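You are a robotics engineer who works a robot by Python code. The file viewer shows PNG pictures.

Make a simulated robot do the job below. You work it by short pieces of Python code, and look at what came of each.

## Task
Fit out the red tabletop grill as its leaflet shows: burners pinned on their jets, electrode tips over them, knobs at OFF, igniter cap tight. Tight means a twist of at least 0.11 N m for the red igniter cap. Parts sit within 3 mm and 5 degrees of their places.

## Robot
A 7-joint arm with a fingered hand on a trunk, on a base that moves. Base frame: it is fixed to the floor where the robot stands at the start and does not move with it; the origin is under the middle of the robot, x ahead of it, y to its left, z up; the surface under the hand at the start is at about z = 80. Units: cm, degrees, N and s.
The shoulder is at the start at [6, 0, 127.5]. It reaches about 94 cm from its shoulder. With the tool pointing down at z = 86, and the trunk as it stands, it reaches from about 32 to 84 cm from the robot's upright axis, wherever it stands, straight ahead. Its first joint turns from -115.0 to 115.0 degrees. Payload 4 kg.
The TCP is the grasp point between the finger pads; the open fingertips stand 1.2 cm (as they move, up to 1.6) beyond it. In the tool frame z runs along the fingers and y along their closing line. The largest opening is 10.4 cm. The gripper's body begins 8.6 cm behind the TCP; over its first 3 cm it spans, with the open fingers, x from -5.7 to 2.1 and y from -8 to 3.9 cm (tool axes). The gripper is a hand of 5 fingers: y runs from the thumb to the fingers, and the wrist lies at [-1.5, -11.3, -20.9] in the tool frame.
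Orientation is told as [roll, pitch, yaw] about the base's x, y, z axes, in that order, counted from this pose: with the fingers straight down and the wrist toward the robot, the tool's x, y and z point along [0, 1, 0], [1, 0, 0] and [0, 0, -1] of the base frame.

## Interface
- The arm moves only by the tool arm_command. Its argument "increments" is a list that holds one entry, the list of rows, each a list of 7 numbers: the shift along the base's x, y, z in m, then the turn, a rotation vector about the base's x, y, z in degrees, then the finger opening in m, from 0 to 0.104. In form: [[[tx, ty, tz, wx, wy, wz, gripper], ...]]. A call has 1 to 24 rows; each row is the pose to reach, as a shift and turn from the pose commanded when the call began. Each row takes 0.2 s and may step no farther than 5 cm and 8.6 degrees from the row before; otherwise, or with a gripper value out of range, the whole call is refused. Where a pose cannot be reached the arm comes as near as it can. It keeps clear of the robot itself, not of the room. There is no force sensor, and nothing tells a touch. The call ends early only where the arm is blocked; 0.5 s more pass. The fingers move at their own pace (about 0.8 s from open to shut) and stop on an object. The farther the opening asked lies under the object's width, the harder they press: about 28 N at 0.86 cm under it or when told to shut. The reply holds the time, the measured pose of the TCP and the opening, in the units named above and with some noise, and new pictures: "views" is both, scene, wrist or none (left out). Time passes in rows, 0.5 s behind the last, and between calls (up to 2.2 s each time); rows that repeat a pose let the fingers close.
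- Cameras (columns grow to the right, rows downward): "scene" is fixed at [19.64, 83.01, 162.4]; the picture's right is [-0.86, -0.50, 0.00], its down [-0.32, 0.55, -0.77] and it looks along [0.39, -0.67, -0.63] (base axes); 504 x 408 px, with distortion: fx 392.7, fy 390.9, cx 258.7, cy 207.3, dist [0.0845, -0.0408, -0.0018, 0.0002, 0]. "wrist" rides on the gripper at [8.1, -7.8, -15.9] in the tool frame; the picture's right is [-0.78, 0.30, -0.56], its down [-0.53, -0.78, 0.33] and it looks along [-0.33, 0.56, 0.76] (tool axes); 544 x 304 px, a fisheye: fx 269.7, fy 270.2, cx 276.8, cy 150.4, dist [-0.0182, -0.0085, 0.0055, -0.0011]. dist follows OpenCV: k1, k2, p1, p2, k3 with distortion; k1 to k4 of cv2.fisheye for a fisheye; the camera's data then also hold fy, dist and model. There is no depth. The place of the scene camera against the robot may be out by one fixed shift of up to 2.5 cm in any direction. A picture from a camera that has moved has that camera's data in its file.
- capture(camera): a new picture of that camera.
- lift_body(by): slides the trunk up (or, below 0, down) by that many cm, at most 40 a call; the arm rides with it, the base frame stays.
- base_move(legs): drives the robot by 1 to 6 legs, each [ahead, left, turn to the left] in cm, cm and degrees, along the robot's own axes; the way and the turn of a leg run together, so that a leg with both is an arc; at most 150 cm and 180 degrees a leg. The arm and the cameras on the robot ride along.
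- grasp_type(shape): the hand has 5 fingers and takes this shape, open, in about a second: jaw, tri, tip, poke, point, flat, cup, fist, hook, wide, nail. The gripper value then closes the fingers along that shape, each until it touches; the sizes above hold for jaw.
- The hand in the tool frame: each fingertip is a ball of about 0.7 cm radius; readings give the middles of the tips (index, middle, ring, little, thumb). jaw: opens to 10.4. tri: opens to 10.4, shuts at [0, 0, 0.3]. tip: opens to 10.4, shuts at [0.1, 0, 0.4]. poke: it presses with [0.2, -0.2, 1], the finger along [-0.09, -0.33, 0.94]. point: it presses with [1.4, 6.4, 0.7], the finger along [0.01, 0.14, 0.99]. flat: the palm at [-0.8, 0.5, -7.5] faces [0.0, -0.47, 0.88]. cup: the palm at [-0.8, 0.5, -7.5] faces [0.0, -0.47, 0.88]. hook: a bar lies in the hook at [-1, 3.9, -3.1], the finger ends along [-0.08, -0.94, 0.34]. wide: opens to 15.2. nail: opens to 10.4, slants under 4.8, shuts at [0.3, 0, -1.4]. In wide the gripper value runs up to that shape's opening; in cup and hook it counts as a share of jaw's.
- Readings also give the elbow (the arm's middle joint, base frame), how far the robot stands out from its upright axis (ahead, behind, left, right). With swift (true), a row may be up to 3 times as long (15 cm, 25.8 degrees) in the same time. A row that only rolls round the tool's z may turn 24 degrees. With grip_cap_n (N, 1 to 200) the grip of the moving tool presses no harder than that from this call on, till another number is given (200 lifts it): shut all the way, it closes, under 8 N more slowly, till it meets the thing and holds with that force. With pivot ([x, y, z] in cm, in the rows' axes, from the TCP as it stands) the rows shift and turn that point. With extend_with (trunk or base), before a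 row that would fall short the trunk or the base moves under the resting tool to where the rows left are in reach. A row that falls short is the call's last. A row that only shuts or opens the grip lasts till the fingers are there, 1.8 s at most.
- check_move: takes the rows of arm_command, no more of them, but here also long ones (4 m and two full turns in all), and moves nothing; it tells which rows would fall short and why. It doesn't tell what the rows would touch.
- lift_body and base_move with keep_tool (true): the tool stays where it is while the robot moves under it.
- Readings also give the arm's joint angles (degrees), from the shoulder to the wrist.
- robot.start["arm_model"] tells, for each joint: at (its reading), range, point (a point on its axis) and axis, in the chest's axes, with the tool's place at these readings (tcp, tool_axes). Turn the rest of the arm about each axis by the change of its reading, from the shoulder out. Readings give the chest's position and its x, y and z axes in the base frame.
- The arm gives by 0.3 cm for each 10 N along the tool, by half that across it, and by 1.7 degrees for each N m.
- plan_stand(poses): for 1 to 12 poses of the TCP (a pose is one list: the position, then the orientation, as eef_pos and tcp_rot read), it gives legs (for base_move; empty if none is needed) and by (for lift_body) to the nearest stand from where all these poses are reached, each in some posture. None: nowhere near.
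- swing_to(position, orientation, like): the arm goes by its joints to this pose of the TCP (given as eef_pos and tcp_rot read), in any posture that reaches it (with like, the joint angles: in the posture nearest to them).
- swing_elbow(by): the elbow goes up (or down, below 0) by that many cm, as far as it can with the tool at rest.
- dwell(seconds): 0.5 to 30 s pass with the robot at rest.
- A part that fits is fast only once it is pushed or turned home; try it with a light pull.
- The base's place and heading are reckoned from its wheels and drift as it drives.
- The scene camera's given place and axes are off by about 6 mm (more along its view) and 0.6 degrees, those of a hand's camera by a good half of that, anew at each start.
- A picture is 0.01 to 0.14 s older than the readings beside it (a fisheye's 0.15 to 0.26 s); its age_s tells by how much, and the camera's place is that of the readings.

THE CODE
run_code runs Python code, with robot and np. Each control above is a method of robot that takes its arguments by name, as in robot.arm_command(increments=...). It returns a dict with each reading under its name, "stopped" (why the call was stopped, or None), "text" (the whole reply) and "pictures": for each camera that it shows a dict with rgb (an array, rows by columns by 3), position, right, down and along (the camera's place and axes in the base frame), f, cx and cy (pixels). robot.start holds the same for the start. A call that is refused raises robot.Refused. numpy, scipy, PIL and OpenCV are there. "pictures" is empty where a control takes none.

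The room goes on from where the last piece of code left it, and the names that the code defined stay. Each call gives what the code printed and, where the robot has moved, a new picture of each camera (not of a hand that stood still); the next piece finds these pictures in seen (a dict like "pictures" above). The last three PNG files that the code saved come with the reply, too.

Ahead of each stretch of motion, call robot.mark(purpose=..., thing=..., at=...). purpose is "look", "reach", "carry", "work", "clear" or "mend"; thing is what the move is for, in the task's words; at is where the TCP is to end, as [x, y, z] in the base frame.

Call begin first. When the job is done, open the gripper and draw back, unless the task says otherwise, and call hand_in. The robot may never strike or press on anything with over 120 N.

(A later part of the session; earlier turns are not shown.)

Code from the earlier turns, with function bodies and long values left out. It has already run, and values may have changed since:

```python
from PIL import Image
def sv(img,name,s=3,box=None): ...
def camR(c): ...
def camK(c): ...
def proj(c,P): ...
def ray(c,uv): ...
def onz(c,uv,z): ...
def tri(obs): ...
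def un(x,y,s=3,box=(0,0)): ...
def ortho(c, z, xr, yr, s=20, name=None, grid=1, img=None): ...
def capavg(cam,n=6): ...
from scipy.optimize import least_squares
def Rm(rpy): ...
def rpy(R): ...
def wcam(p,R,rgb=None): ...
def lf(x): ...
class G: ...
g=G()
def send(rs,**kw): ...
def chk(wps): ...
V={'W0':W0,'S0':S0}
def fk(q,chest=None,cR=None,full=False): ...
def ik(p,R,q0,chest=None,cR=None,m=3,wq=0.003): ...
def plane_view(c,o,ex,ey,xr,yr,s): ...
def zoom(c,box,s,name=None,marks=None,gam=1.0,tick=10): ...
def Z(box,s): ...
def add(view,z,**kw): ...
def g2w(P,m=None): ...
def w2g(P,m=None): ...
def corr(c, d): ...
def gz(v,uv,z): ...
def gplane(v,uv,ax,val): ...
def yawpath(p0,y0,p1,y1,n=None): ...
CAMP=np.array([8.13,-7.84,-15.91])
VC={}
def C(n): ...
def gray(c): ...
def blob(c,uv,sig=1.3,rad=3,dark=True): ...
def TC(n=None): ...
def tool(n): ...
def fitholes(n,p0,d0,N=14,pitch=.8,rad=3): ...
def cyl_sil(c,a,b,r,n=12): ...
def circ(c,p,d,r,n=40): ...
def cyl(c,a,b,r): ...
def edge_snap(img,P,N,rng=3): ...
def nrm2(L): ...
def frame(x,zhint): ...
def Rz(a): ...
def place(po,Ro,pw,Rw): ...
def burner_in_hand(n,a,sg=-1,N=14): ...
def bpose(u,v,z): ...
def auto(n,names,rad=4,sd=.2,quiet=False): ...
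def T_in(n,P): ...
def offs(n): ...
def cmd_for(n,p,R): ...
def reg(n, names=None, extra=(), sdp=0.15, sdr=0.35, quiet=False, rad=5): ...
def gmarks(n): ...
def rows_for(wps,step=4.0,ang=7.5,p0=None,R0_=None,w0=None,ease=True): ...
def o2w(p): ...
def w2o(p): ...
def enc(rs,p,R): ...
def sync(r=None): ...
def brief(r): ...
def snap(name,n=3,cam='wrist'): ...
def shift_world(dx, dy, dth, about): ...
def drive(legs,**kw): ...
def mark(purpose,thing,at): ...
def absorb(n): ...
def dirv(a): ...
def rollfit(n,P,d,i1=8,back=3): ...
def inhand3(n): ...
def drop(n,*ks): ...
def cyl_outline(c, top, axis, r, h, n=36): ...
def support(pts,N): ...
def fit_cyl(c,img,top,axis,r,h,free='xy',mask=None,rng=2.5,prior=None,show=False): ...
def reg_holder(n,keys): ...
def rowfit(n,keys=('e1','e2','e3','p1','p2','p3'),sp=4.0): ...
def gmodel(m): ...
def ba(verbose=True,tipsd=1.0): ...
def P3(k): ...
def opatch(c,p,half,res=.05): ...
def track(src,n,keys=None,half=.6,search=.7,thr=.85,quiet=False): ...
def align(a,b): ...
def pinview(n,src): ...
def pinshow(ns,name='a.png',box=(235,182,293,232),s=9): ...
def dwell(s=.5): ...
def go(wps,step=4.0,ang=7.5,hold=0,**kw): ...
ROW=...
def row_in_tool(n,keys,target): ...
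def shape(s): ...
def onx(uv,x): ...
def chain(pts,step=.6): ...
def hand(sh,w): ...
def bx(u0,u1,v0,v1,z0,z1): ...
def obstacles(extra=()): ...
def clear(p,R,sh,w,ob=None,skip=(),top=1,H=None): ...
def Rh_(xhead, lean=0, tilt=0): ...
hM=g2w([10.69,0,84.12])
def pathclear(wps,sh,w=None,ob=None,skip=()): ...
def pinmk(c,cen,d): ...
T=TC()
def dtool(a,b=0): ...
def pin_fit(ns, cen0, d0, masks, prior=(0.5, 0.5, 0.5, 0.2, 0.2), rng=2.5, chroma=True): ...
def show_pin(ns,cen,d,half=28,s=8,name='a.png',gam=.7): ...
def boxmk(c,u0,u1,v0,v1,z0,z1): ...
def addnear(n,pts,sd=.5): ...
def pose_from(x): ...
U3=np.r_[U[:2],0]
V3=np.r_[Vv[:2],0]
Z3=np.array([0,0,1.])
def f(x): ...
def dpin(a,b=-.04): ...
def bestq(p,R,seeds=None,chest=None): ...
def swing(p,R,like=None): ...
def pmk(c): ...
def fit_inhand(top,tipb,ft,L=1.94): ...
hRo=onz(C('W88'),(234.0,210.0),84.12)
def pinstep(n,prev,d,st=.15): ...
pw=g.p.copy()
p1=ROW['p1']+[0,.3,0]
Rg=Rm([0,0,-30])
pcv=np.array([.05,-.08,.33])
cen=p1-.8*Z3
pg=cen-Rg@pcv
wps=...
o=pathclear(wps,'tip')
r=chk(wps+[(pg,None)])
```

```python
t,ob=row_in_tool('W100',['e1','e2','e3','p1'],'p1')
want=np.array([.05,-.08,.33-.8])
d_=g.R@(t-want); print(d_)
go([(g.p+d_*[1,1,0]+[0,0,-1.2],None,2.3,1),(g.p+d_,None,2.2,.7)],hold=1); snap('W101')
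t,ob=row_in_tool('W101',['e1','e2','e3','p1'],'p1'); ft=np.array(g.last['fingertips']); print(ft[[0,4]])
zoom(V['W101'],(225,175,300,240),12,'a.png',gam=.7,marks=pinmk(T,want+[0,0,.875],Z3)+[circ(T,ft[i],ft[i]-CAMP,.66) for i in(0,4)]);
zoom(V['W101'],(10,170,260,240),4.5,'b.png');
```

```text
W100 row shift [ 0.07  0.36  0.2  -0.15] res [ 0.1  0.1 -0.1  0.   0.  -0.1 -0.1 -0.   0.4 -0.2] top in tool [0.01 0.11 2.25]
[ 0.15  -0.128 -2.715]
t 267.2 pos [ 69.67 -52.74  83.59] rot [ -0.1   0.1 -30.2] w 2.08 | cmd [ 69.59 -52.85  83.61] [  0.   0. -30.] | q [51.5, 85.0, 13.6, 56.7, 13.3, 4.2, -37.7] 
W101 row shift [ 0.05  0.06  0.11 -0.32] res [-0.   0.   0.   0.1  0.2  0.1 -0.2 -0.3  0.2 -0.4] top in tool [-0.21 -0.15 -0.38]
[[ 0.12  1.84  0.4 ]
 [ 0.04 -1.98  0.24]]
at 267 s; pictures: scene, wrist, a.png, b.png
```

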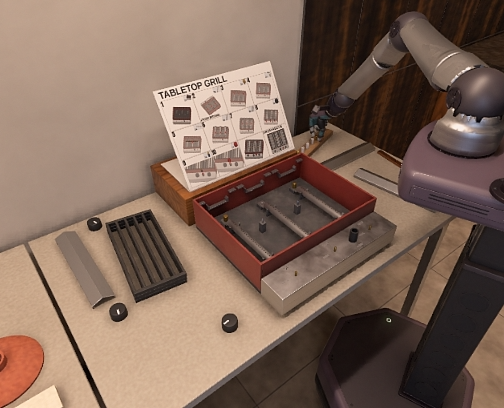

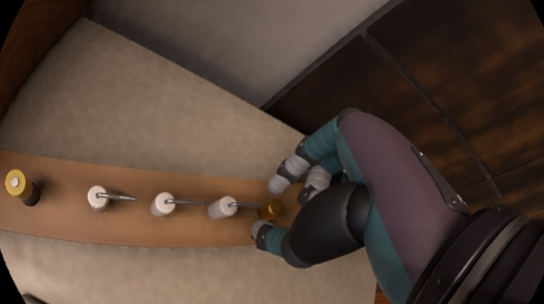

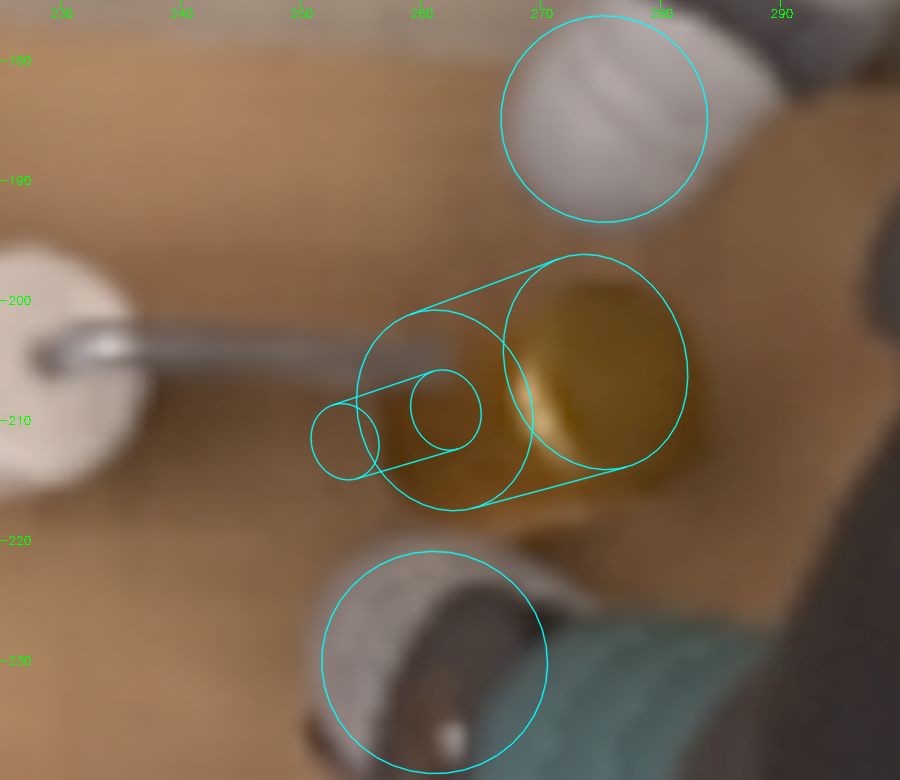

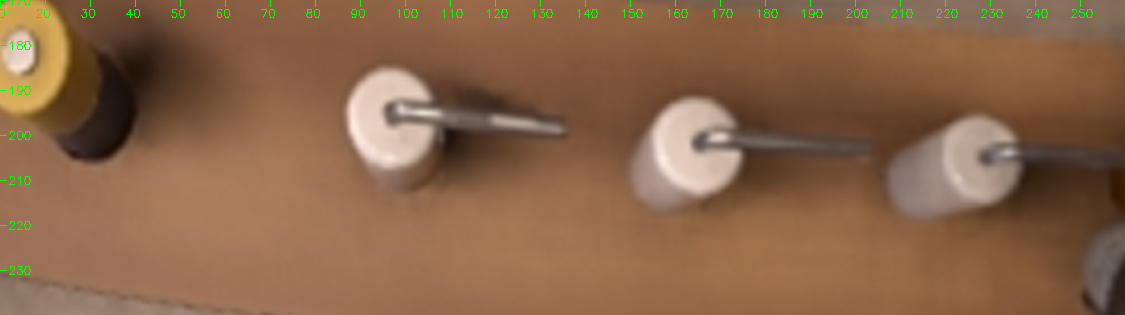

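```python
d_=g.R@np.array([-.28,-.07,.05]); go([(g.p+d_,None,None,.3)],hold=1); snap('W102')
t,ob=row_in_tool('W102',['e1','e2','e3','p1'],'p1'); ft=np.array(g.last['fingertips']); print(ft[[0,4]])
zoom(V['W102'],(225,175,300,240),12,'a.png',gam=.7,marks=pinmk(T,want+[0,0,.875],Z3)+[circ(T,ft[i],ft[i]-CAMP,.66) for i in(0,4)]);
```

```text
t 268.1 pos [ 69.36 -53.01  83.64] rot [ -0.1   0.1 -30.2] w 2.08 | cmd [ 69.39 -53.06  83.56] [  0.   0. -30.] | q [52.0, 85.2, 13.9, 56.6, 13.0, 4.3, -38.0] 
W102 row shift [-0.16  0.11  0.07 -0.11] res [ 0.  -0.  -0.1  0.2  0.2 -0.3 -0.1  0.1  0.1 -0.1] top in tool [ 0.13 -0.02 -0.41]
[[ 0.12  1.84  0.4 ]
 [ 0.04 -1.98  0.24]]
at 268 s; pictures: scene, wrist, a.png
```

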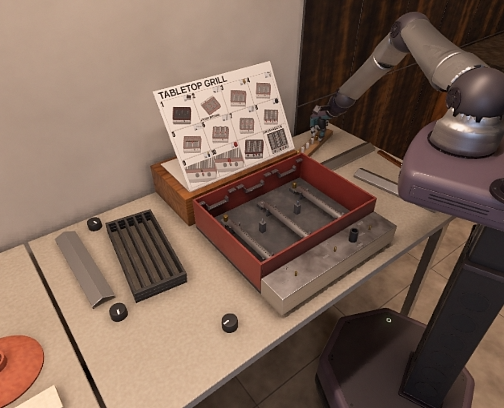

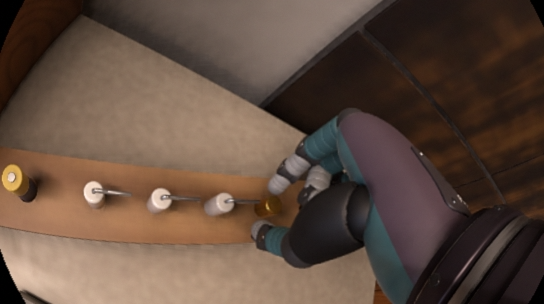

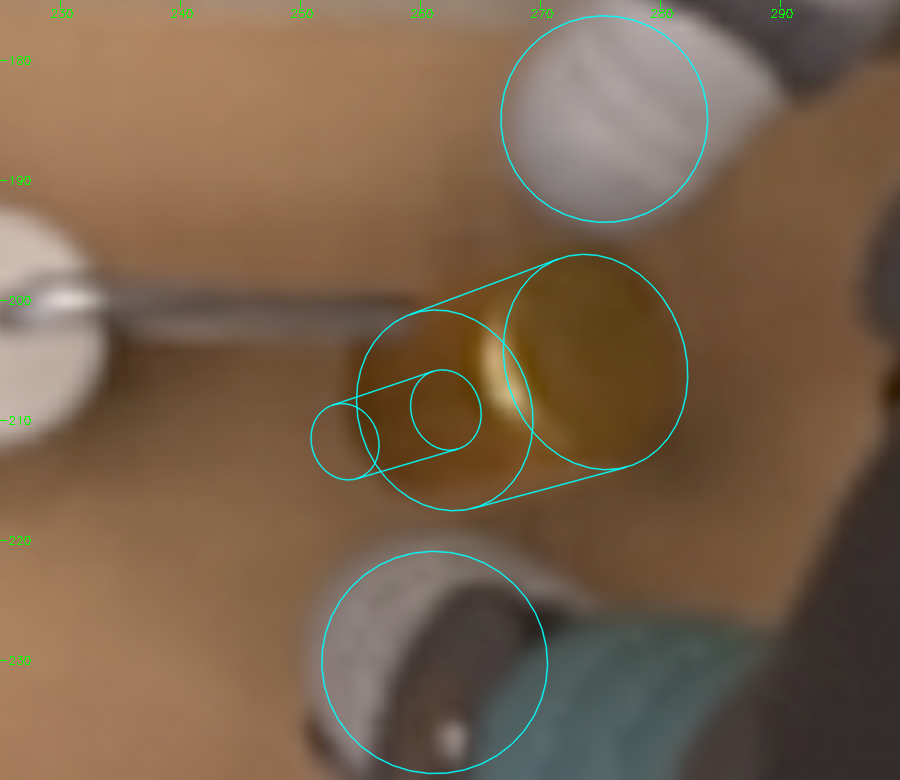

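```python
go([(None,None,0)],grip_cap_n=5); snap('W103'); print(np.array(g.last['fingertips'])[[0,4]])
mark('carry','brass pin',hM+1.3*Z3)
go([(g.p+1.6*Z3,None,None,.5),(g.p+4.5*Z3,None,None,1.5)],hold=1); snap('W104'); print(np.array(g.last['fingertips'])[[0,4]])
ct=np.array([.1,-.08,.47]); dt=Z3.copy()
Image.fromarray(np.hstack([zoom(V[n],(240,185,292,230),10,gam=.6,marks=pinmk(T,ct,dt)) for n in('W103','W104')])).save('a.png')
Ri=Rh_(12,0,0); pi_=hM+(2.2+1.8)*Z3-Ri@ct+np.array([.15,-.15,-.05])
wps=[(g.p+[-3,4,6],Rm([0,0,-36]),None,3),([58,-28,98],Rm([0,0,-65]),None),(pi_+9*Z3-3*U3-3*V3,Rh_(16,0,0),None),(pi_+3*Z3-.5*U3,Ri,None,3),(pi_,Ri,None,2)]
o=pathclear(wps,'tip',1.2); r=chk(wps+[(pi_-3.3*Z3,None)])
```

```text
t 269.3 pos [ 69.36 -53.    83.61] rot [ -0.1   0.1 -30.2] w 0.67 | cmd [ 69.39 -53.06  83.56] [  0.   0. -30.] | q [52.1, 85.2, 13.9, 56.6, 13.0, 4.2, -38.0] 
[[ 0.03  1.14  0.5 ]
 [-0.05 -1.33  0.3 ]]
t 271.3 pos [ 69.63 -53.03  88.2 ] rot [ -0.1   0.1 -30.2] w 0.68 | cmd [ 69.39 -53.06  88.06] [  0.   0. -30.] | q [51.6, 78.4, 12.5, 61.8, 13.7, 5.6, -36.3] 
[[ 0.03  1.14  0.5 ]
 [ 0.08 -1.32  0.34]]
min clear 2.12 ('index', 'glBM1') row 32 of 33
every row is in reach
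fingertips at the last pose, as now bent (base frame): [[66.9, -4.7, 84.8], [66.1, -3.1, 91.0], [64.6, -2.6, 91.7], [63.5, -2.4, 92.2], [67.3, -2.3, 85.0]]
at 271 s; pictures: scene, wrist, a.png
```

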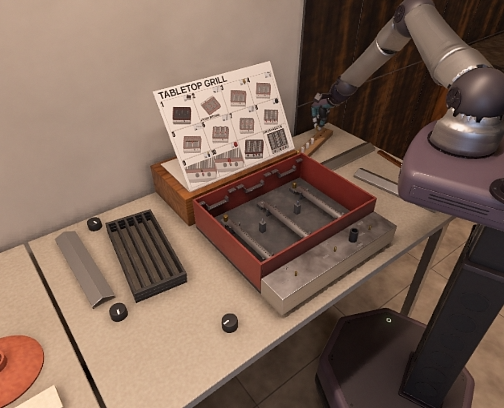

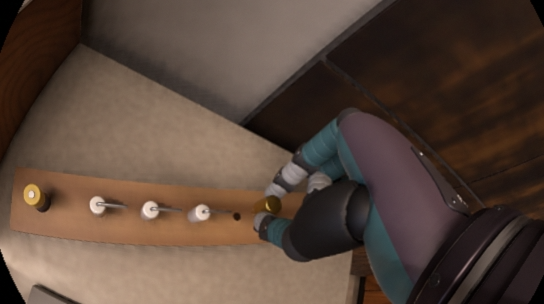

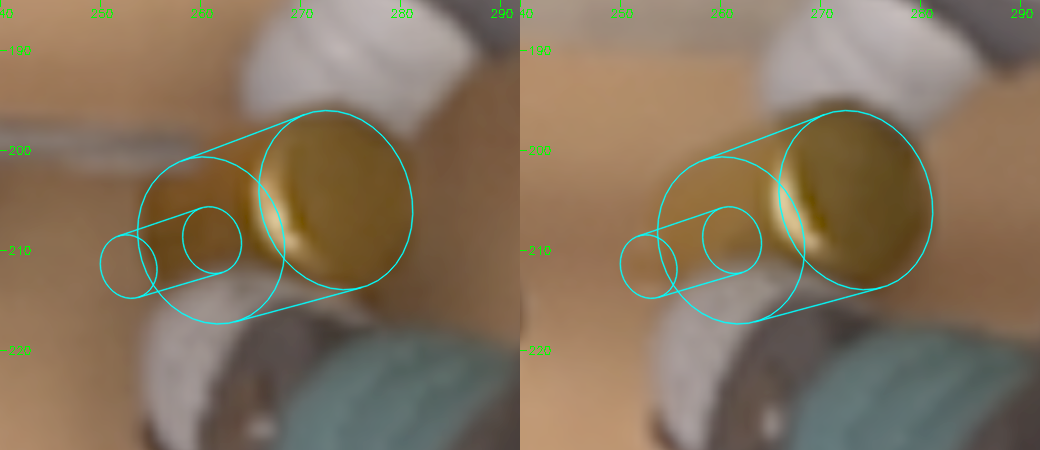

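```python
go(wps,hold=1); snap('W105'); print(np.array(g.last['fingertips'])[[0,4]])
zoom(V['W105'],(0,0,544,304),2,'b.png',gam=.7,marks=gmarks('W105'),tick=0)
Image.fromarray(np.hstack([zoom(V['W105'],(222,190,288,238),9,gam=.6,marks=m) for m in(None,pinmk(T,ct,dt)+[circ(C('W105'),hM,[0,0,1],.37)])])).save('a.png')
```

```text
t 276.8 pos [66.97 -3.7  88.64] rot [   0.1   -0.1 -100. ] w 0.74 | cmd [66.85 -3.55 88.54] [  0.    0.  -99.8] | q [-9.8, 72.1, 12.9, 77.9, 127.2, -63.2, -25.7] 
[[ 0.1   1.11  0.35]
 [-0.01 -1.35  0.28]]
at 277 s; pictures: scene, wrist, b.png, a.png
```

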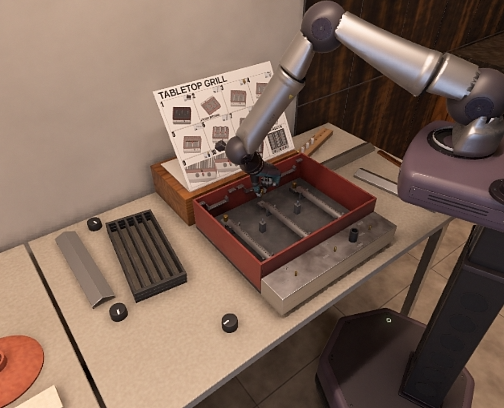

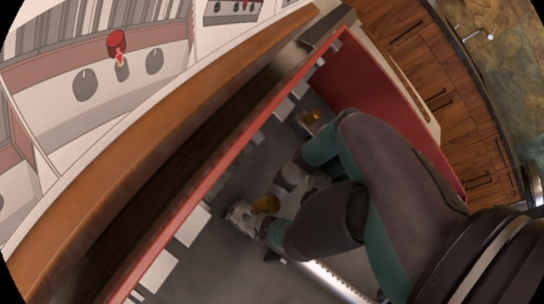

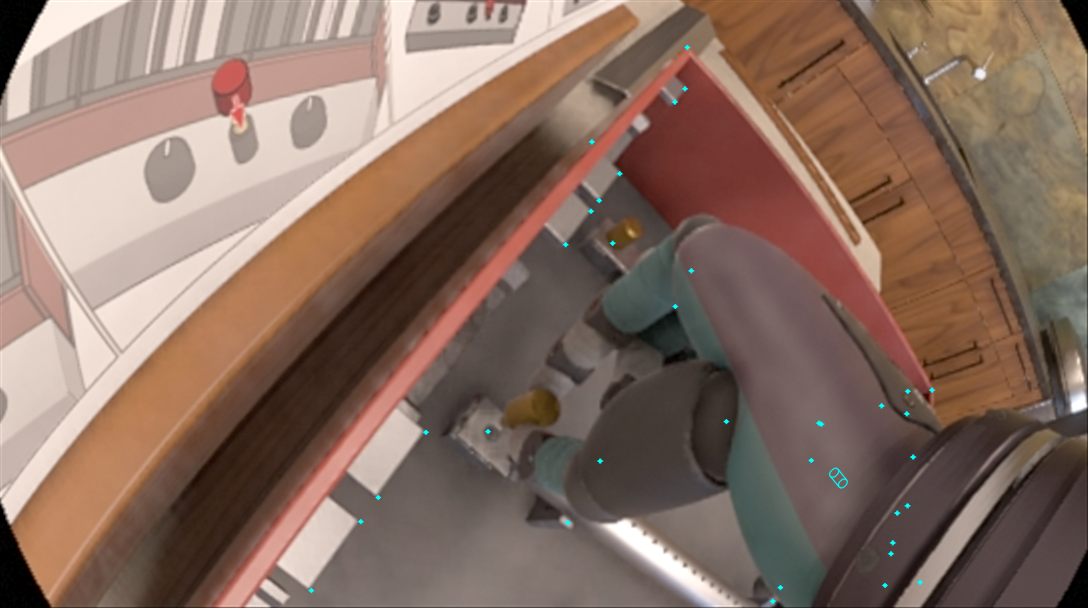

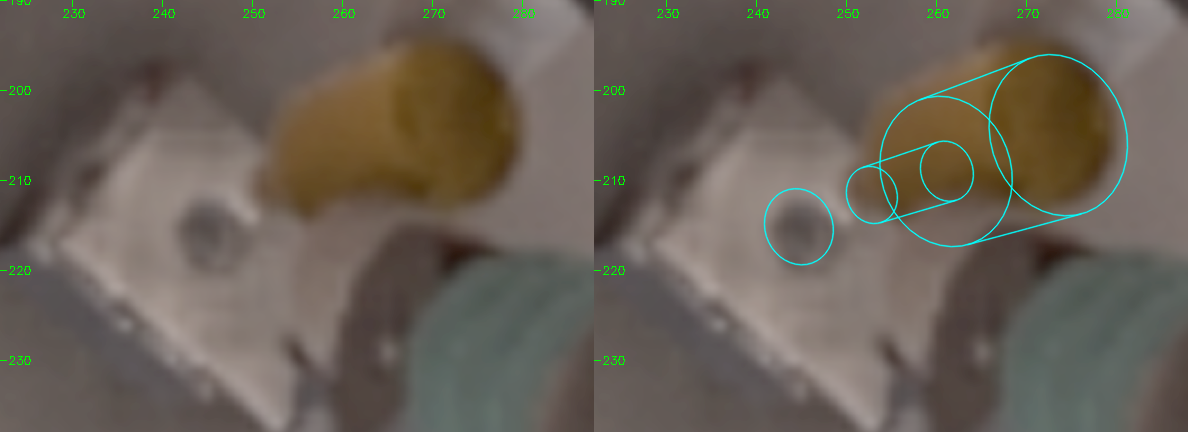

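```python
def fit_inhand(top,tipb,ft,L=1.94,x0=None,a0=0,z0=.47,sx=.15):
    m=(ft[0]+ft[4])/2
    def f(x):
        dd=dpin(x[3],x[4]); return np.r_[(proj(T,x[:3]-.875*dd)-top)/.4,(proj(T,x[:3]+L*dd)-tipb)/.6,(x[1]-m[1])/.05,(x[0]-(m[0] if x0 is None else x0))/sx,(x[2]-z0)/.08,(x[3]-a0)/4,x[4]/.05]
    r=least_squares(f,[.05,0,.42,a0,0]); print(r.x.round(3),r.fun.round(1)); return r.x[:3],dpin(r.x[3],r.x[4])
ct,dt=fit_inhand((272.1,203.6),(253.2,210.4),np.array(g.last['fingertips']),x0=.2)
zoom(V['W105'],(125,195,300,304),6,'b.png',gam=.7,marks=gmarks('W105')); zoom(V['W105'],(260,15,360,135),7,'c.png',gam=.7,marks=gmarks('W105'))
zoom(V['W105'],(235,190,288,228),16,'a.png',gam=.6,marks=pinmk(T,ct,dt));
```

```text
[ 0.258 -0.085  0.437 -0.688 -0.008] [-0.1  0.3 -0.1  0.1  0.7  0.4 -0.4 -0.2 -0.2]
at 277 s; pictures: b.png, c.png, a.png
```

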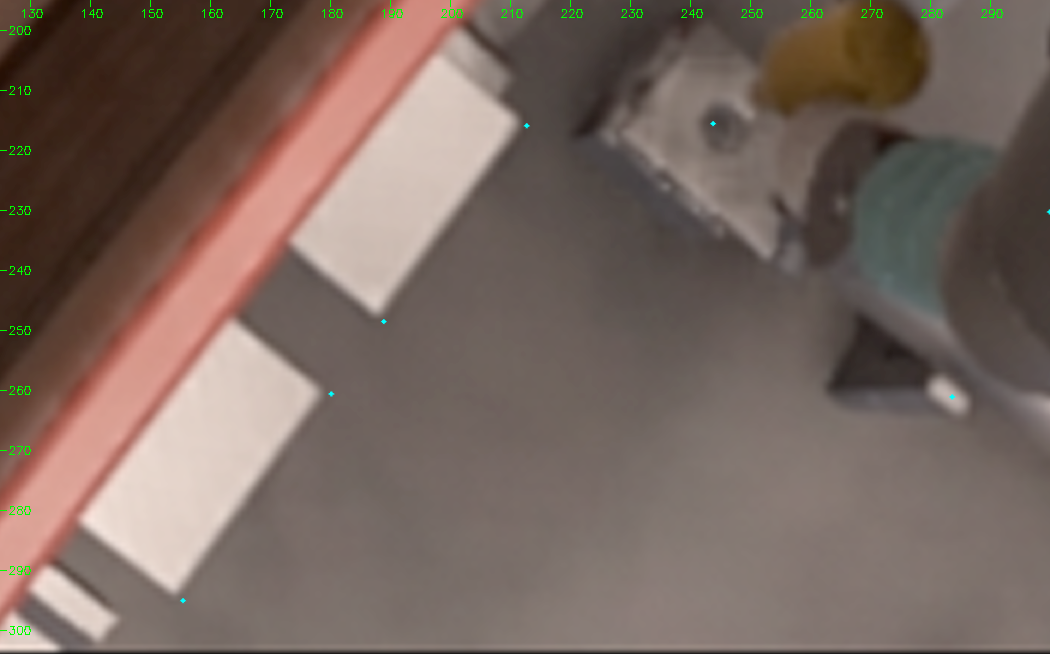

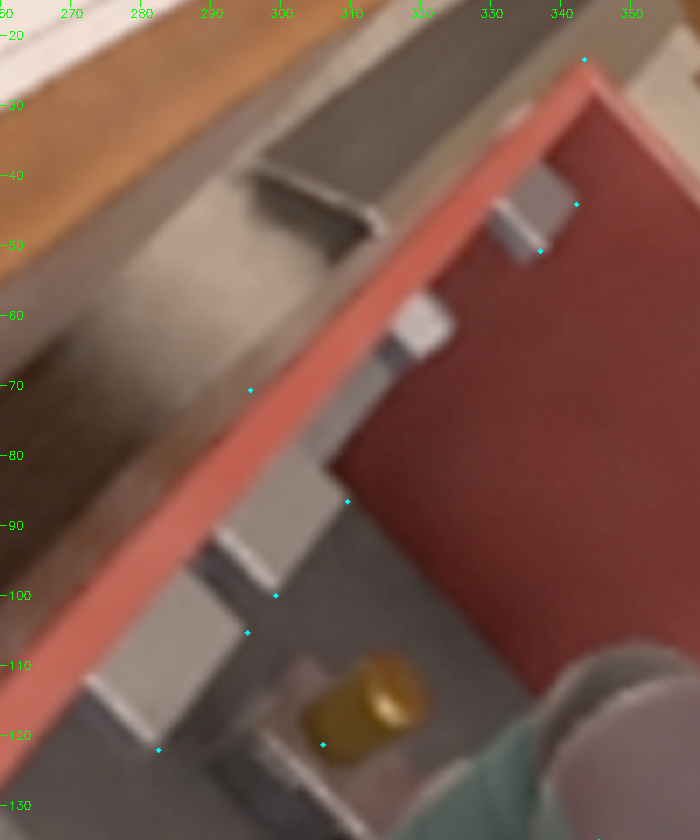

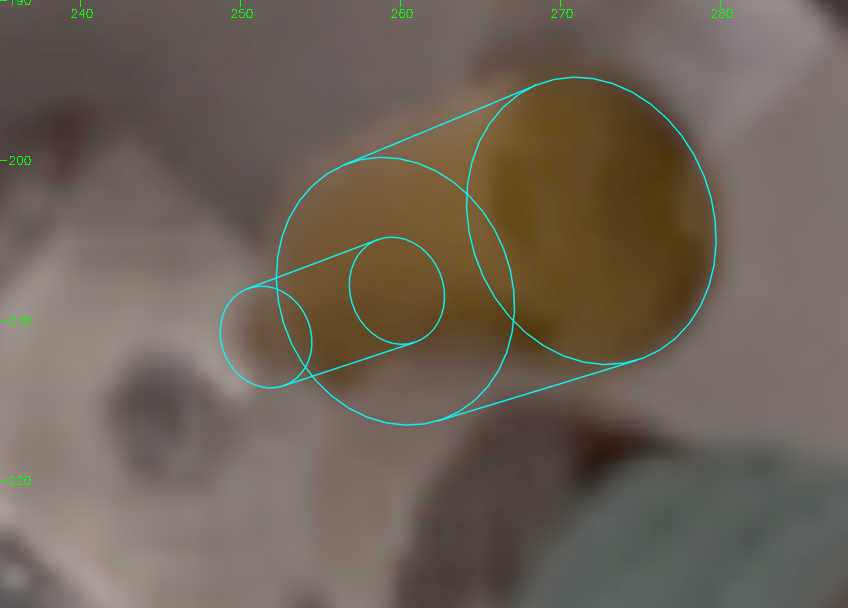

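```python
addnear('W105',[(211.7,215.0),(187.9,247.5),(178.8,260.0),(154.3,294.0),(283.2,260.8),(282.2,121.3),(294.8,105.0),(299.2,99.3),(309.8,86.5),(342.3,43.8,.7)])
reg('W105')
tabM=onz(C('W105'),(245.6,216.1),84.12); print('tab hole',w2g(tabM))
hRo=g2w([10.68,0,84.12])*.4+tabM*.6; print(w2g(hRo))
p,R=tool('W105'); tipw=p+R@(ct+2.2*dt); print(w2g(tipw)); dxy=(hRo-tipw)*[1,1,0]; dz=tipw[2]-84.12
go([(g.p+dxy-(dz-.2)*Z3,None,None,.9)],hold=1,grip_cap_n=3.5); snap('W106'); VC['W106']=VC['W105'].copy(); print(np.array(g.last['fingertips'])[[0,4]])
track('W105','W106'); reg('W106'); p,R=tool('W106'); print(w2g(p+R@(ct+2.2*dt)))
Image.fromarray(np.hstack([zoom(V['W106'],(235,190,288,228),11,gam=.55,marks=m) for m in(None,pinmk(T,ct,dt)+[circ(C('W106'),tabM,[0,0,1],.37)])])).save('a.png')
```

```text
W105 reg [ 0.05  0.04  0.02  0.01 -0.07 -0.11] res {'gBM1': [0.1, 0.1], 'gBM0': [-0.1, 0.2], 'gBL3': [0.2, -0.3], 'gBL2': [-0.2, 0.1], 'rMl': [-0.1, -0.0], 'gBM2': [0.0, 0.2], 'gBM3': [0.2, -0.2], 'gBR0': [-0.1, 0.2], 'gBR1': [-0.4, -0.4], 'gBR3': [0.1, 0.1]} offs [ 0.06 -0.18  0.05] [ 0.11 -0.01 -0.09]
tab hole [10.52   0.021 84.12 ]
[10.584  0.013 84.12 ]
[10.891  0.105 85.855]
t 278.0 pos [66.5  -3.52 86.98] rot [   0.2   -0.1 -100. ] w 0.6 | cmd [66.53 -3.52 87.  ] [  0.    0.  -99.8] | q [-10.9, 74.1, 11.6, 77.2, 127.6, -61.7, -25.0] 
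[[ 0.1   1.11  0.35]
 [ 0.1  -1.41  0.4 ]]
tracked {'gBM1': 0.95, 'gBM0': 0.99, 'gBL3': 1.0, 'rMl': 0.97, 'gBM2': 0.98, 'gBM3': 0.99, 'gBR0': 0.99, 'gBR1': 0.96, 'gBR3': 0.99}
W106 reg [ 0.03 -0.03 -0.01  0.01 -0.08 -0.07] res {'gBM1': [0.1, -0.4], 'gBM0': [-0.1, 0.4], 'gBL3': [0.2, -0.1], 'rMl': [-0.1, 0.1], 'gBM2': [0.0, 0.0], 'gBM3': [0.2, 0.0], 'gBR0': [-0.1, 0.2], 'gBR1': [-0.4, -0.4], 'gBR3': [0.3, 0.1]} offs [ 0.15 -0.14 -0.01] [ 0.15  0.07 -0.07]
[10.516 -0.056 84.374]
at 278 s; pictures: scene, wrist, a.png
```

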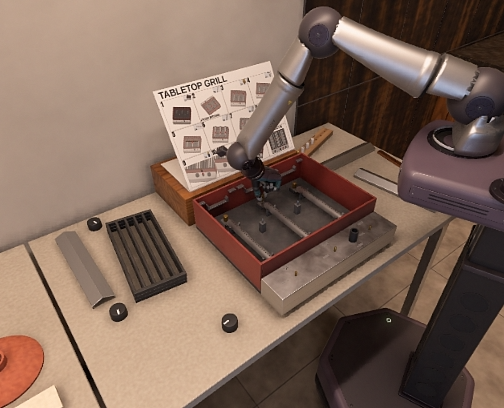

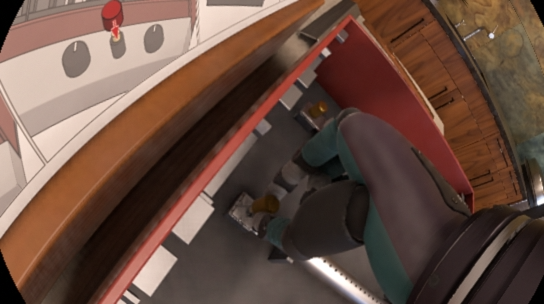

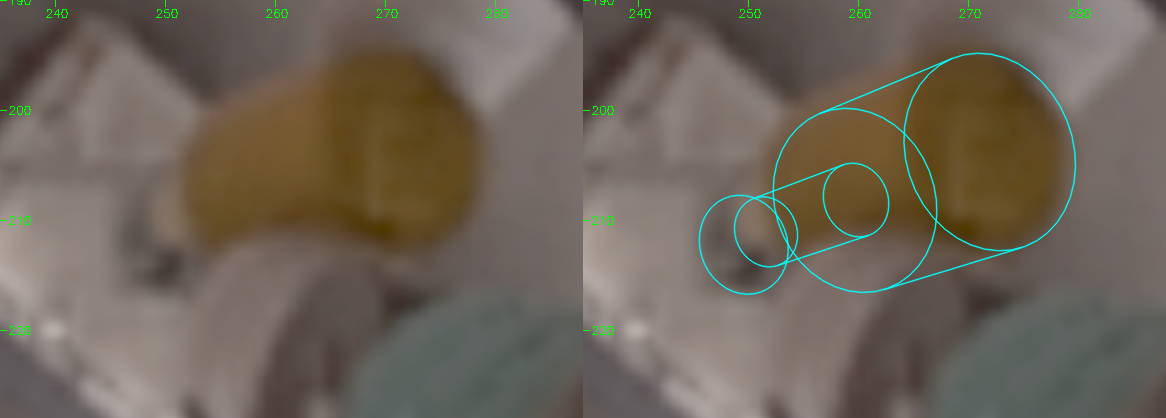

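```python
ct=ct+[.07,0,0]
go([(g.p+.06*V3-.4*Z3,None,None,.2),(g.p+.06*V3+.05*U3-.75*Z3,None,None,.15)]); snap('W107'); VC['W107']=VC['W106'].copy(); print(np.array(g.last['fingertips'])[[0,4]])
track('W106','W107',quiet=True); reg('W107'); p,R=tool('W107'); print(w2g(p+R@(ct+2.2*dt)))
Image.fromarray(np.hstack([zoom(V['W107'],(235,190,288,228),11,gam=.55,marks=m) for m in(None,pinmk(T,ct,dt)+[circ(C('W107'),tabM,[0,0,1],.37)])])).save('a.png')
```

```text
t 279.6 pos [66.52 -3.53 86.42] rot [   0.2   -0.1 -100. ] w 0.77 | cmd [66.6  -3.49 86.25] [  0.    0.  -99.8] | q [-11.0, 75.2, 11.6, 76.2, 127.5, -61.6, -24.9] 
[[ 0.1   1.11  0.35]
 [ 0.07 -1.34  0.24]]
W107 reg [ 0.1   0.07 -0.04 -0.08 -0.04 -0.19] res {'gBM1': [0.3, -0.6], 'gBM0': [-0.3, 0.5], 'gBL3': [0.1, 0.0], 'gBM2': [-0.1, 0.2], 'gBM3': [0.3, -0.2], 'gBR0': [-0.1, 0.1], 'gBR1': [-0.5, -0.0], 'gBR3': [0.4, 0.1]} offs [ 0.2  -0.12 -0.18] [ 0.02 -0.12 -0.08]
[10.58  -0.017 83.801]
at 280 s; pictures: scene, wrist, a.png
```

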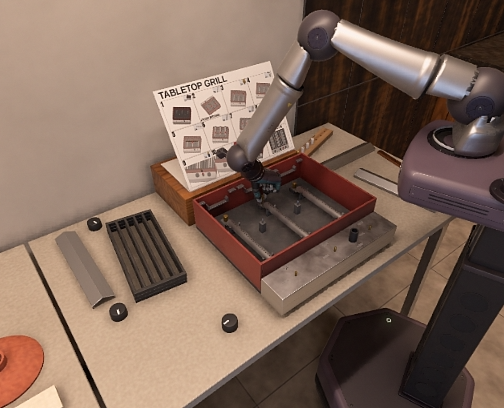

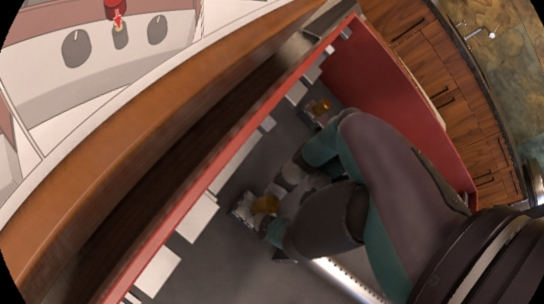

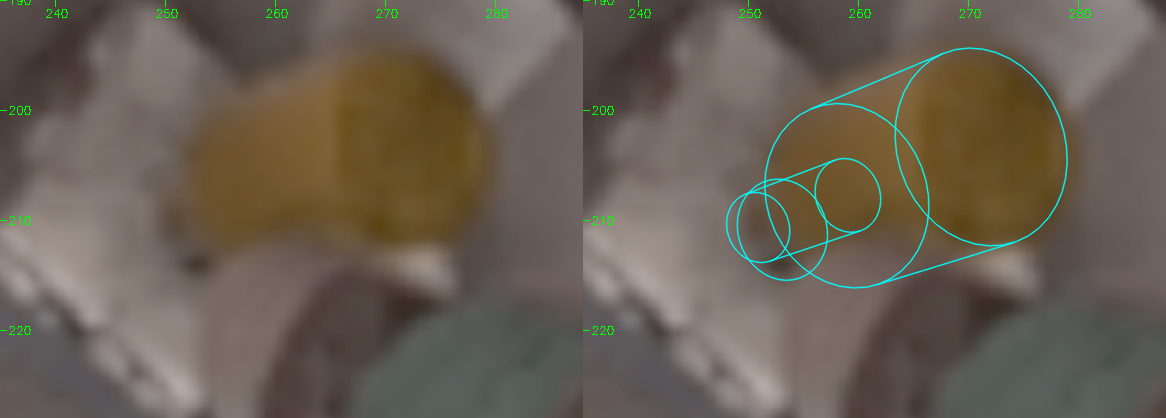

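```python
go([(g.p+.17*U3-.05*Z3,None,None,.1),(g.p+.19*U3-.2*Z3,None,None,.1)]); snap('W108'); VC['W108']=VC['W107'].copy(); print(np.array(g.last['fingertips'])[[0,4]])
track('W106','W108',quiet=True); reg('W108'); p,R=tool('W108'); print(w2g(p+R@(ct+2.2*dt)))
Image.fromarray(np.hstack([zoom(V['W108'],(235,190,288,228),11,gam=.55,marks=m) for m in(None,pinmk(T,ct,dt)+[circ(C('W108'),tabM,[0,0,1],.37)])])).save('a.png')
```

```text
t 280.6 pos [66.89 -3.51 86.2 ] rot [   0.1   -0.1 -100. ] w 0.78 | cmd [66.78 -3.56 86.05] [  0.    0.  -99.8] | q [-10.8, 75.5, 11.6, 75.7, 127.4, -61.7, -25.2] 
[[ 0.1   1.11  0.35]
 [ 0.07 -1.34  0.24]]
W108 reg [ 0.    0.04  0.02 -0.16 -0.1  -0.04] res {'gBM1': [0.4, -0.7], 'gBM0': [-0.4, 0.5], 'gBL3': [0.1, -0.0], 'gBM2': [0.0, 0.2], 'gBM3': [0.2, -0.0], 'gBR0': [-0.1, 0.2], 'gBR1': [-0.5, -0.1], 'gBR3': [0.3, -0.2]} offs [ 0.15 -0.19 -0.18] [-0.01 -0.02 -0.06]
[10.802  0.069 83.598]
at 281 s; pictures: scene, wrist, a.png
```

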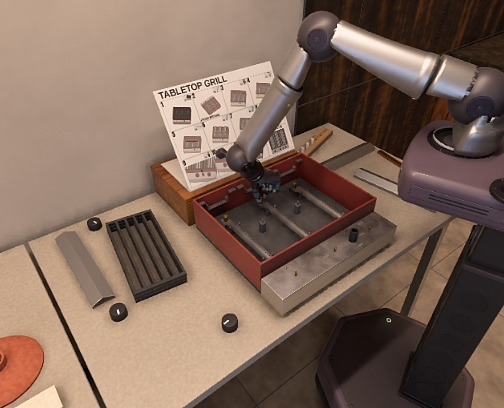

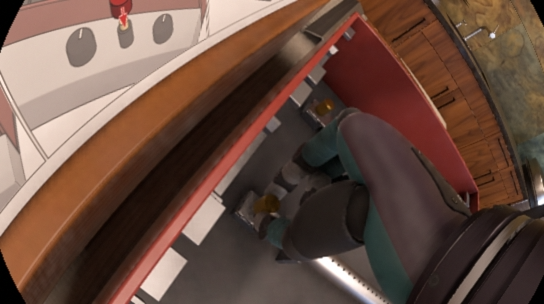

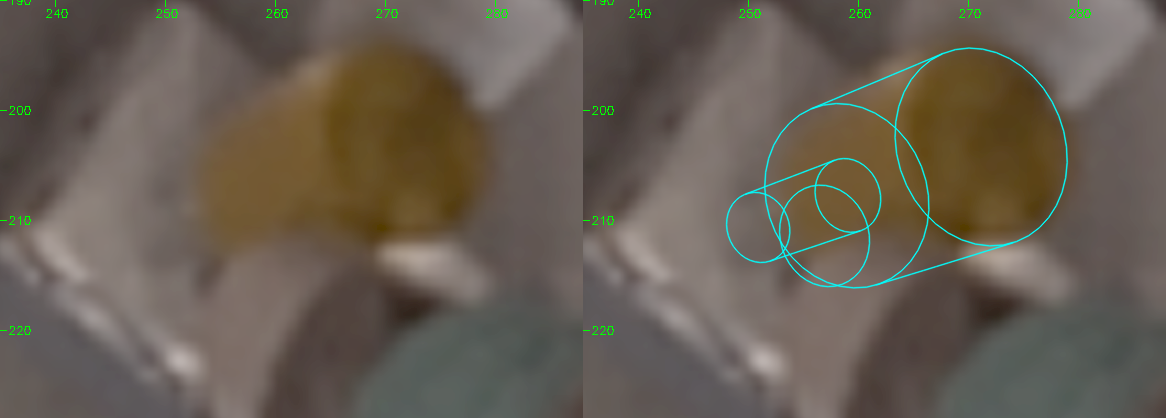

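```python
go([(g.p-.08*U3-.05*V3-.33*Z3,None,None,.15)]); snap('W109'); VC['W109']=VC['W108'].copy(); print(np.array(g.last['fingertips'])[[0,4]])
track('W106','W109',quiet=True); reg('W109'); p,R=tool('W109'); print(w2g(p+R@(ct+2.2*dt)))
hP=g2w([10.68,0,84.12])
Image.fromarray(np.hstack([zoom(V['W109'],(235,190,288,228),11,gam=.55,marks=m) for m in(None,pinmk(C('W109'),hP+(2.2-.55)*Z3,-Z3))])).save('a.png')
```

```text
t 281.6 pos [66.78 -3.6  85.94] rot [   0.2   -0.1 -100. ] w 0.78 | cmd [66.68 -3.57 85.72] [  0.    0.  -99.8] | q [-10.8, 75.9, 11.6, 75.6, 127.2, -61.4, -25.0] 
[[ 0.1   1.11  0.35]
 [-0.1  -1.27  0.28]]
W109 reg [ 0.04  0.1   0.04 -0.14 -0.09 -0.16] res {'gBM1': [0.4, -0.6], 'gBM0': [-0.4, 0.4], 'gBL3': [0.1, -0.0], 'gBM2': [-0.1, 0.4], 'gBM3': [0.2, 0.0], 'gBR0': [-0.0, 0.2], 'gBR1': [-0.4, -0.3], 'gBR3': [0.2, -0.2]} offs [ 0.17 -0.14 -0.2 ] [-0.05  0.01 -0.02]
[10.719 -0.031 83.284]
at 282 s; pictures: scene, wrist, a.png
```

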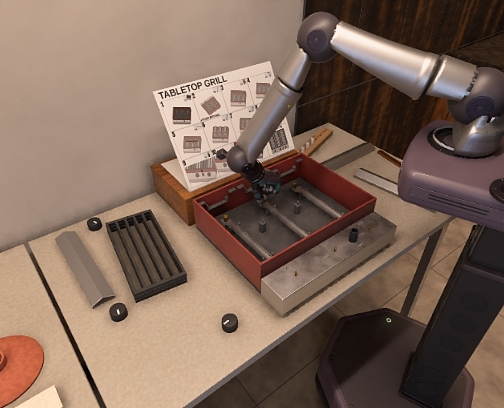

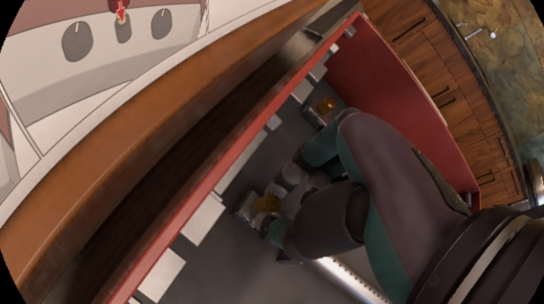

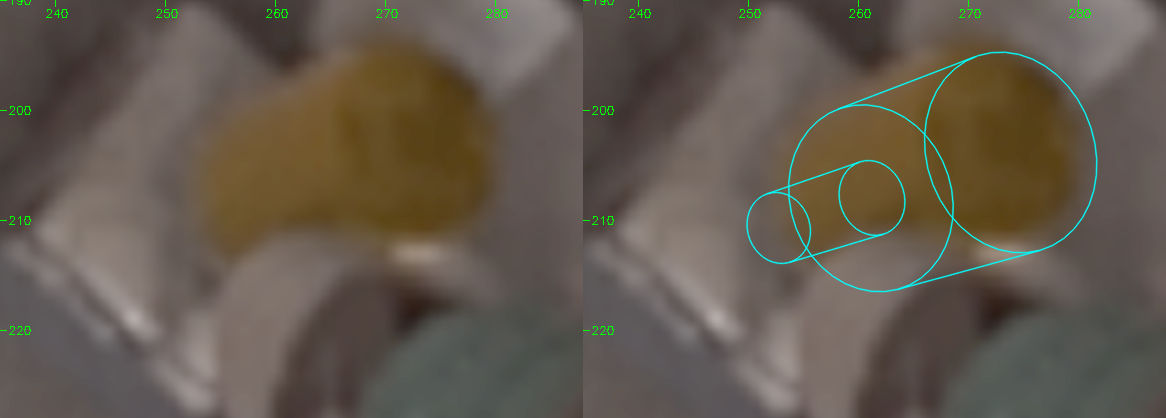

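```python
go([(g.p+.1*Z3,None,2.0,.3)])
go([(g.p+2.0*Z3,None,2.0,.9)],hold=1); snap('W110'); VC['W110']=VC['W105'].copy(); track('W105','W110',quiet=True); reg('W110')
show_pin(['W110'],hP+(2.2-.55)*Z3,-Z3,half=26,s=14,gam=.55)
```

```text
t 283.4 pos [66.81 -3.6  85.81] rot [   0.2   -0.1 -100. ] w 2.0 | cmd [66.68 -3.57 85.82] [  0.    0.  -99.8] | q [-10.8, 76.0, 11.6, 75.6, 127.2, -61.4, -24.9] 
t 284.6 pos [66.8  -3.53 87.92] rot [   0.2   -0.1 -100. ] w 2.0 | cmd [66.68 -3.57 87.82] [  0.    0.  -99.8] | q [-10.3, 73.1, 12.2, 77.6, 127.4, -62.3, -25.4] 
W110 reg [-0.1   0.07  0.16  0.01 -0.01 -0.12] res {'gBM1': [-0.1, 0.1], 'gBM0': [-0.1, 0.2], 'gBL3': [0.1, -0.3], 'rMl': [0.2, -0.3], 'gBM2': [-0.1, -0.0], 'gBM3': [0.1, 0.2], 'gBR0': [-0.1, 0.3], 'gBR1': [-0.2, -0.4], 'gBR3': [0.3, 0.2]} offs [ 0.1  -0.13  0.09] [ 0.04  0.   -0.18]
at 285 s; pictures: scene, wrist, a.png
```

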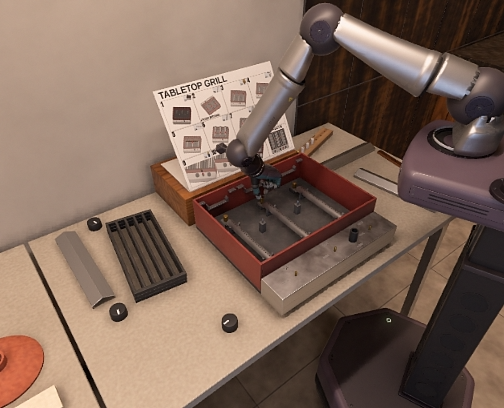

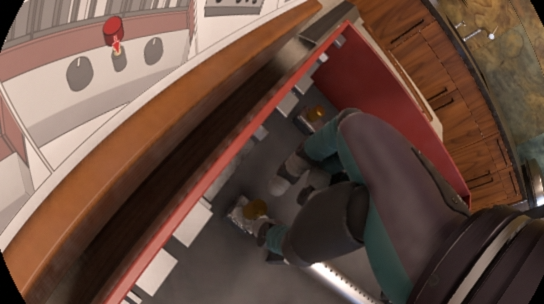

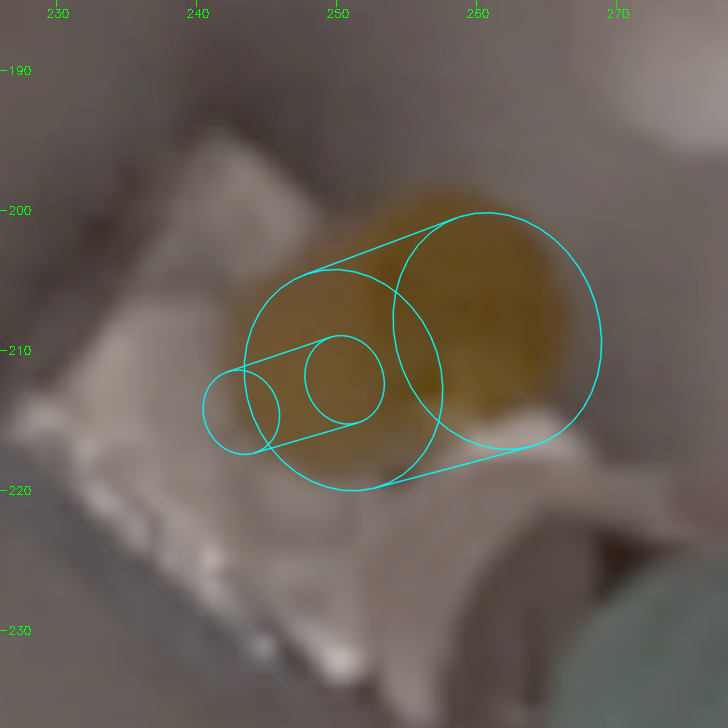

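```python
mark('work','brass pin',hP+2.5*Z3)
go([(None,None,0)],grip_cap_n=10); ft=np.array(g.last['fingertips']); print(ft[[0,4]]); m=(ft[0]+ft[4])/2
p,R=tool('W110'); mw=p+R@m; print(w2g(mw)); dxy=(hP-mw)*[1,1,0]; print(dxy)
z0=g.p[2]-mw[2]-.1
p1_=g.p+dxy; pa=p1_+.1*U3; pa[2]=87.3+z0; pb=p1_-.08*U3; pb[2]=86.45+z0
go([(pa,None,None,.4),(pb,None,None,.2)],hold=1); snap('W111'); VC['W111']=VC['W106'].copy(); print(np.array(g.last['fingertips'])[[0,4]])
track('W106','W111',quiet=True); reg('W111'); show_pin(['W111'],hP+.875*Z3,-Z3,half=26,s=14,gam=.55)
```

```text
t 286.1 pos [66.79 -3.54 87.91] rot [   0.2   -0.1 -100. ] w 0.01 | cmd [66.68 -3.57 87.82] [  0.    0.  -99.8] | q [-10.4, 73.1, 12.2, 77.6, 127.4, -62.3, -25.4] 
[[ 0.39  0.49  0.38]
 [-0.05 -0.4   0.3 ]]
[10.695 -0.189 87.395]
[ 0.056  0.181 -0.   ]
t 288.3 pos [66.71 -3.4  87.03] rot [  0.3  -0.2 -99.9] w 0.01 | cmd [66.67 -3.36 86.78] [  0.    0.  -99.8] | q [-10.7, 74.4, 12.2, 76.6, 127.2, -62.3, -24.8] 
[[ 0.26  0.48  0.56]
 [-0.03 -0.32  0.3 ]]
W111 reg [ 0.1   0.04  0.16 -0.08 -0.06 -0.23] res {'gBM1': [0.3, -0.4], 'gBM0': [-0.2, 0.4], 'gBL3': [0.2, -0.1], 'gBM2': [-0.1, 0.1], 'gBM3': [0.3, 0.0], 'gBR0': [-0.1, 0.2], 'gBR1': [-0.5, -0.1], 'gBR3': [0.3, -0.1]} offs [ 0.11 -0.11 -0.22] [ 0.12  0.06 -0.02]
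at 288 s; pictures: scene, wrist, a.png
```

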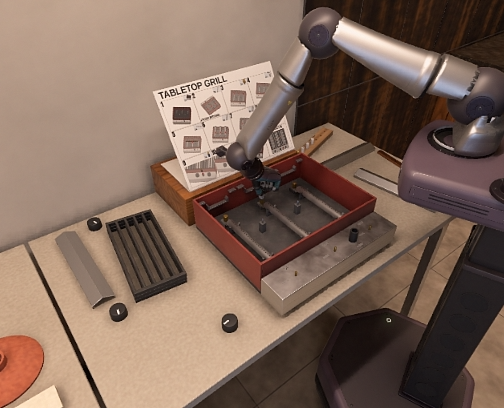

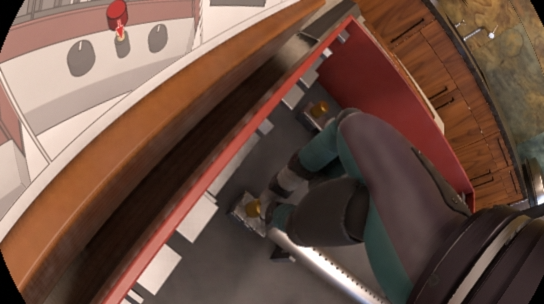

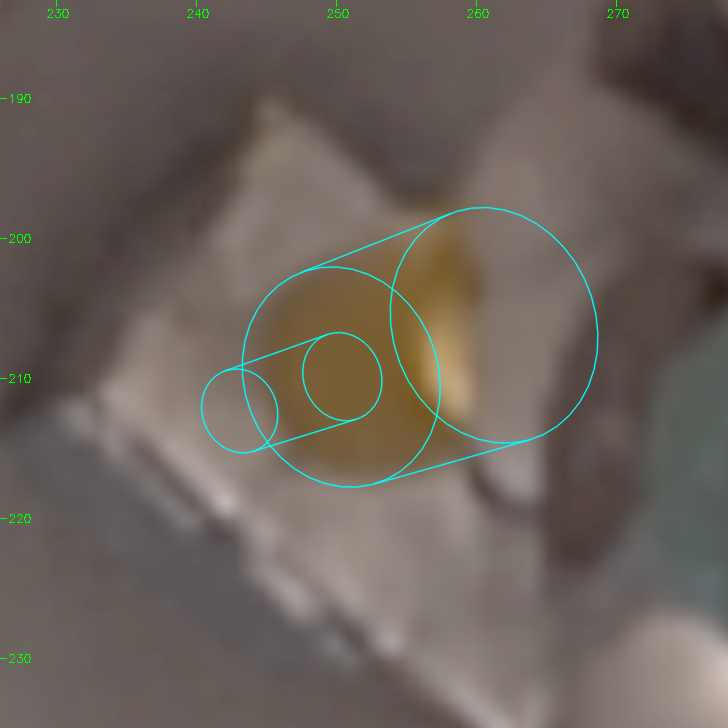

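```python
go([(g.p-.68*Z3,None,None,.2)],hold=1); snap('W112'); VC['W112']=VC['W111'].copy(); print(np.array(g.last['fingertips'])[[0,4]])
track('W106','W112',quiet=True); reg('W112'); show_pin(['W112'],hP+.875*Z3,-Z3,half=26,s=14,gam=.55)
```

```text
t 289.6 pos [66.65 -3.52 86.8 ] rot [   0.4   -0.2 -100. ] w 0.01 | cmd [66.67 -3.36 86.1 ] [  0.    0.  -99.8] | q [-10.7, 74.9, 12.1, 76.2, 127.0, -62.2, -24.6] 
[[ 0.33  0.49  0.45]
 [-0.17 -0.37  0.22]]
W112 reg [ 0.04  0.13  0.07  0.02 -0.1   0.03] res {'gBM1': [0.3, -0.5], 'gBM0': [-0.2, 0.5], 'gBL3': [0.1, 0.0], 'rMl': [-0.2, -0.2], 'gBM2': [-0.1, 0.1], 'gBM3': [0.3, -0.1], 'gBR0': [0.0, 0.3], 'gBR1': [-0.4, -0.1], 'gBR3': [0.4, -0.1]} offs [ 0.15 -0.04 -0.64] [0.31 0.3  0.02]
at 290 s; pictures: scene, wrist, a.png
```

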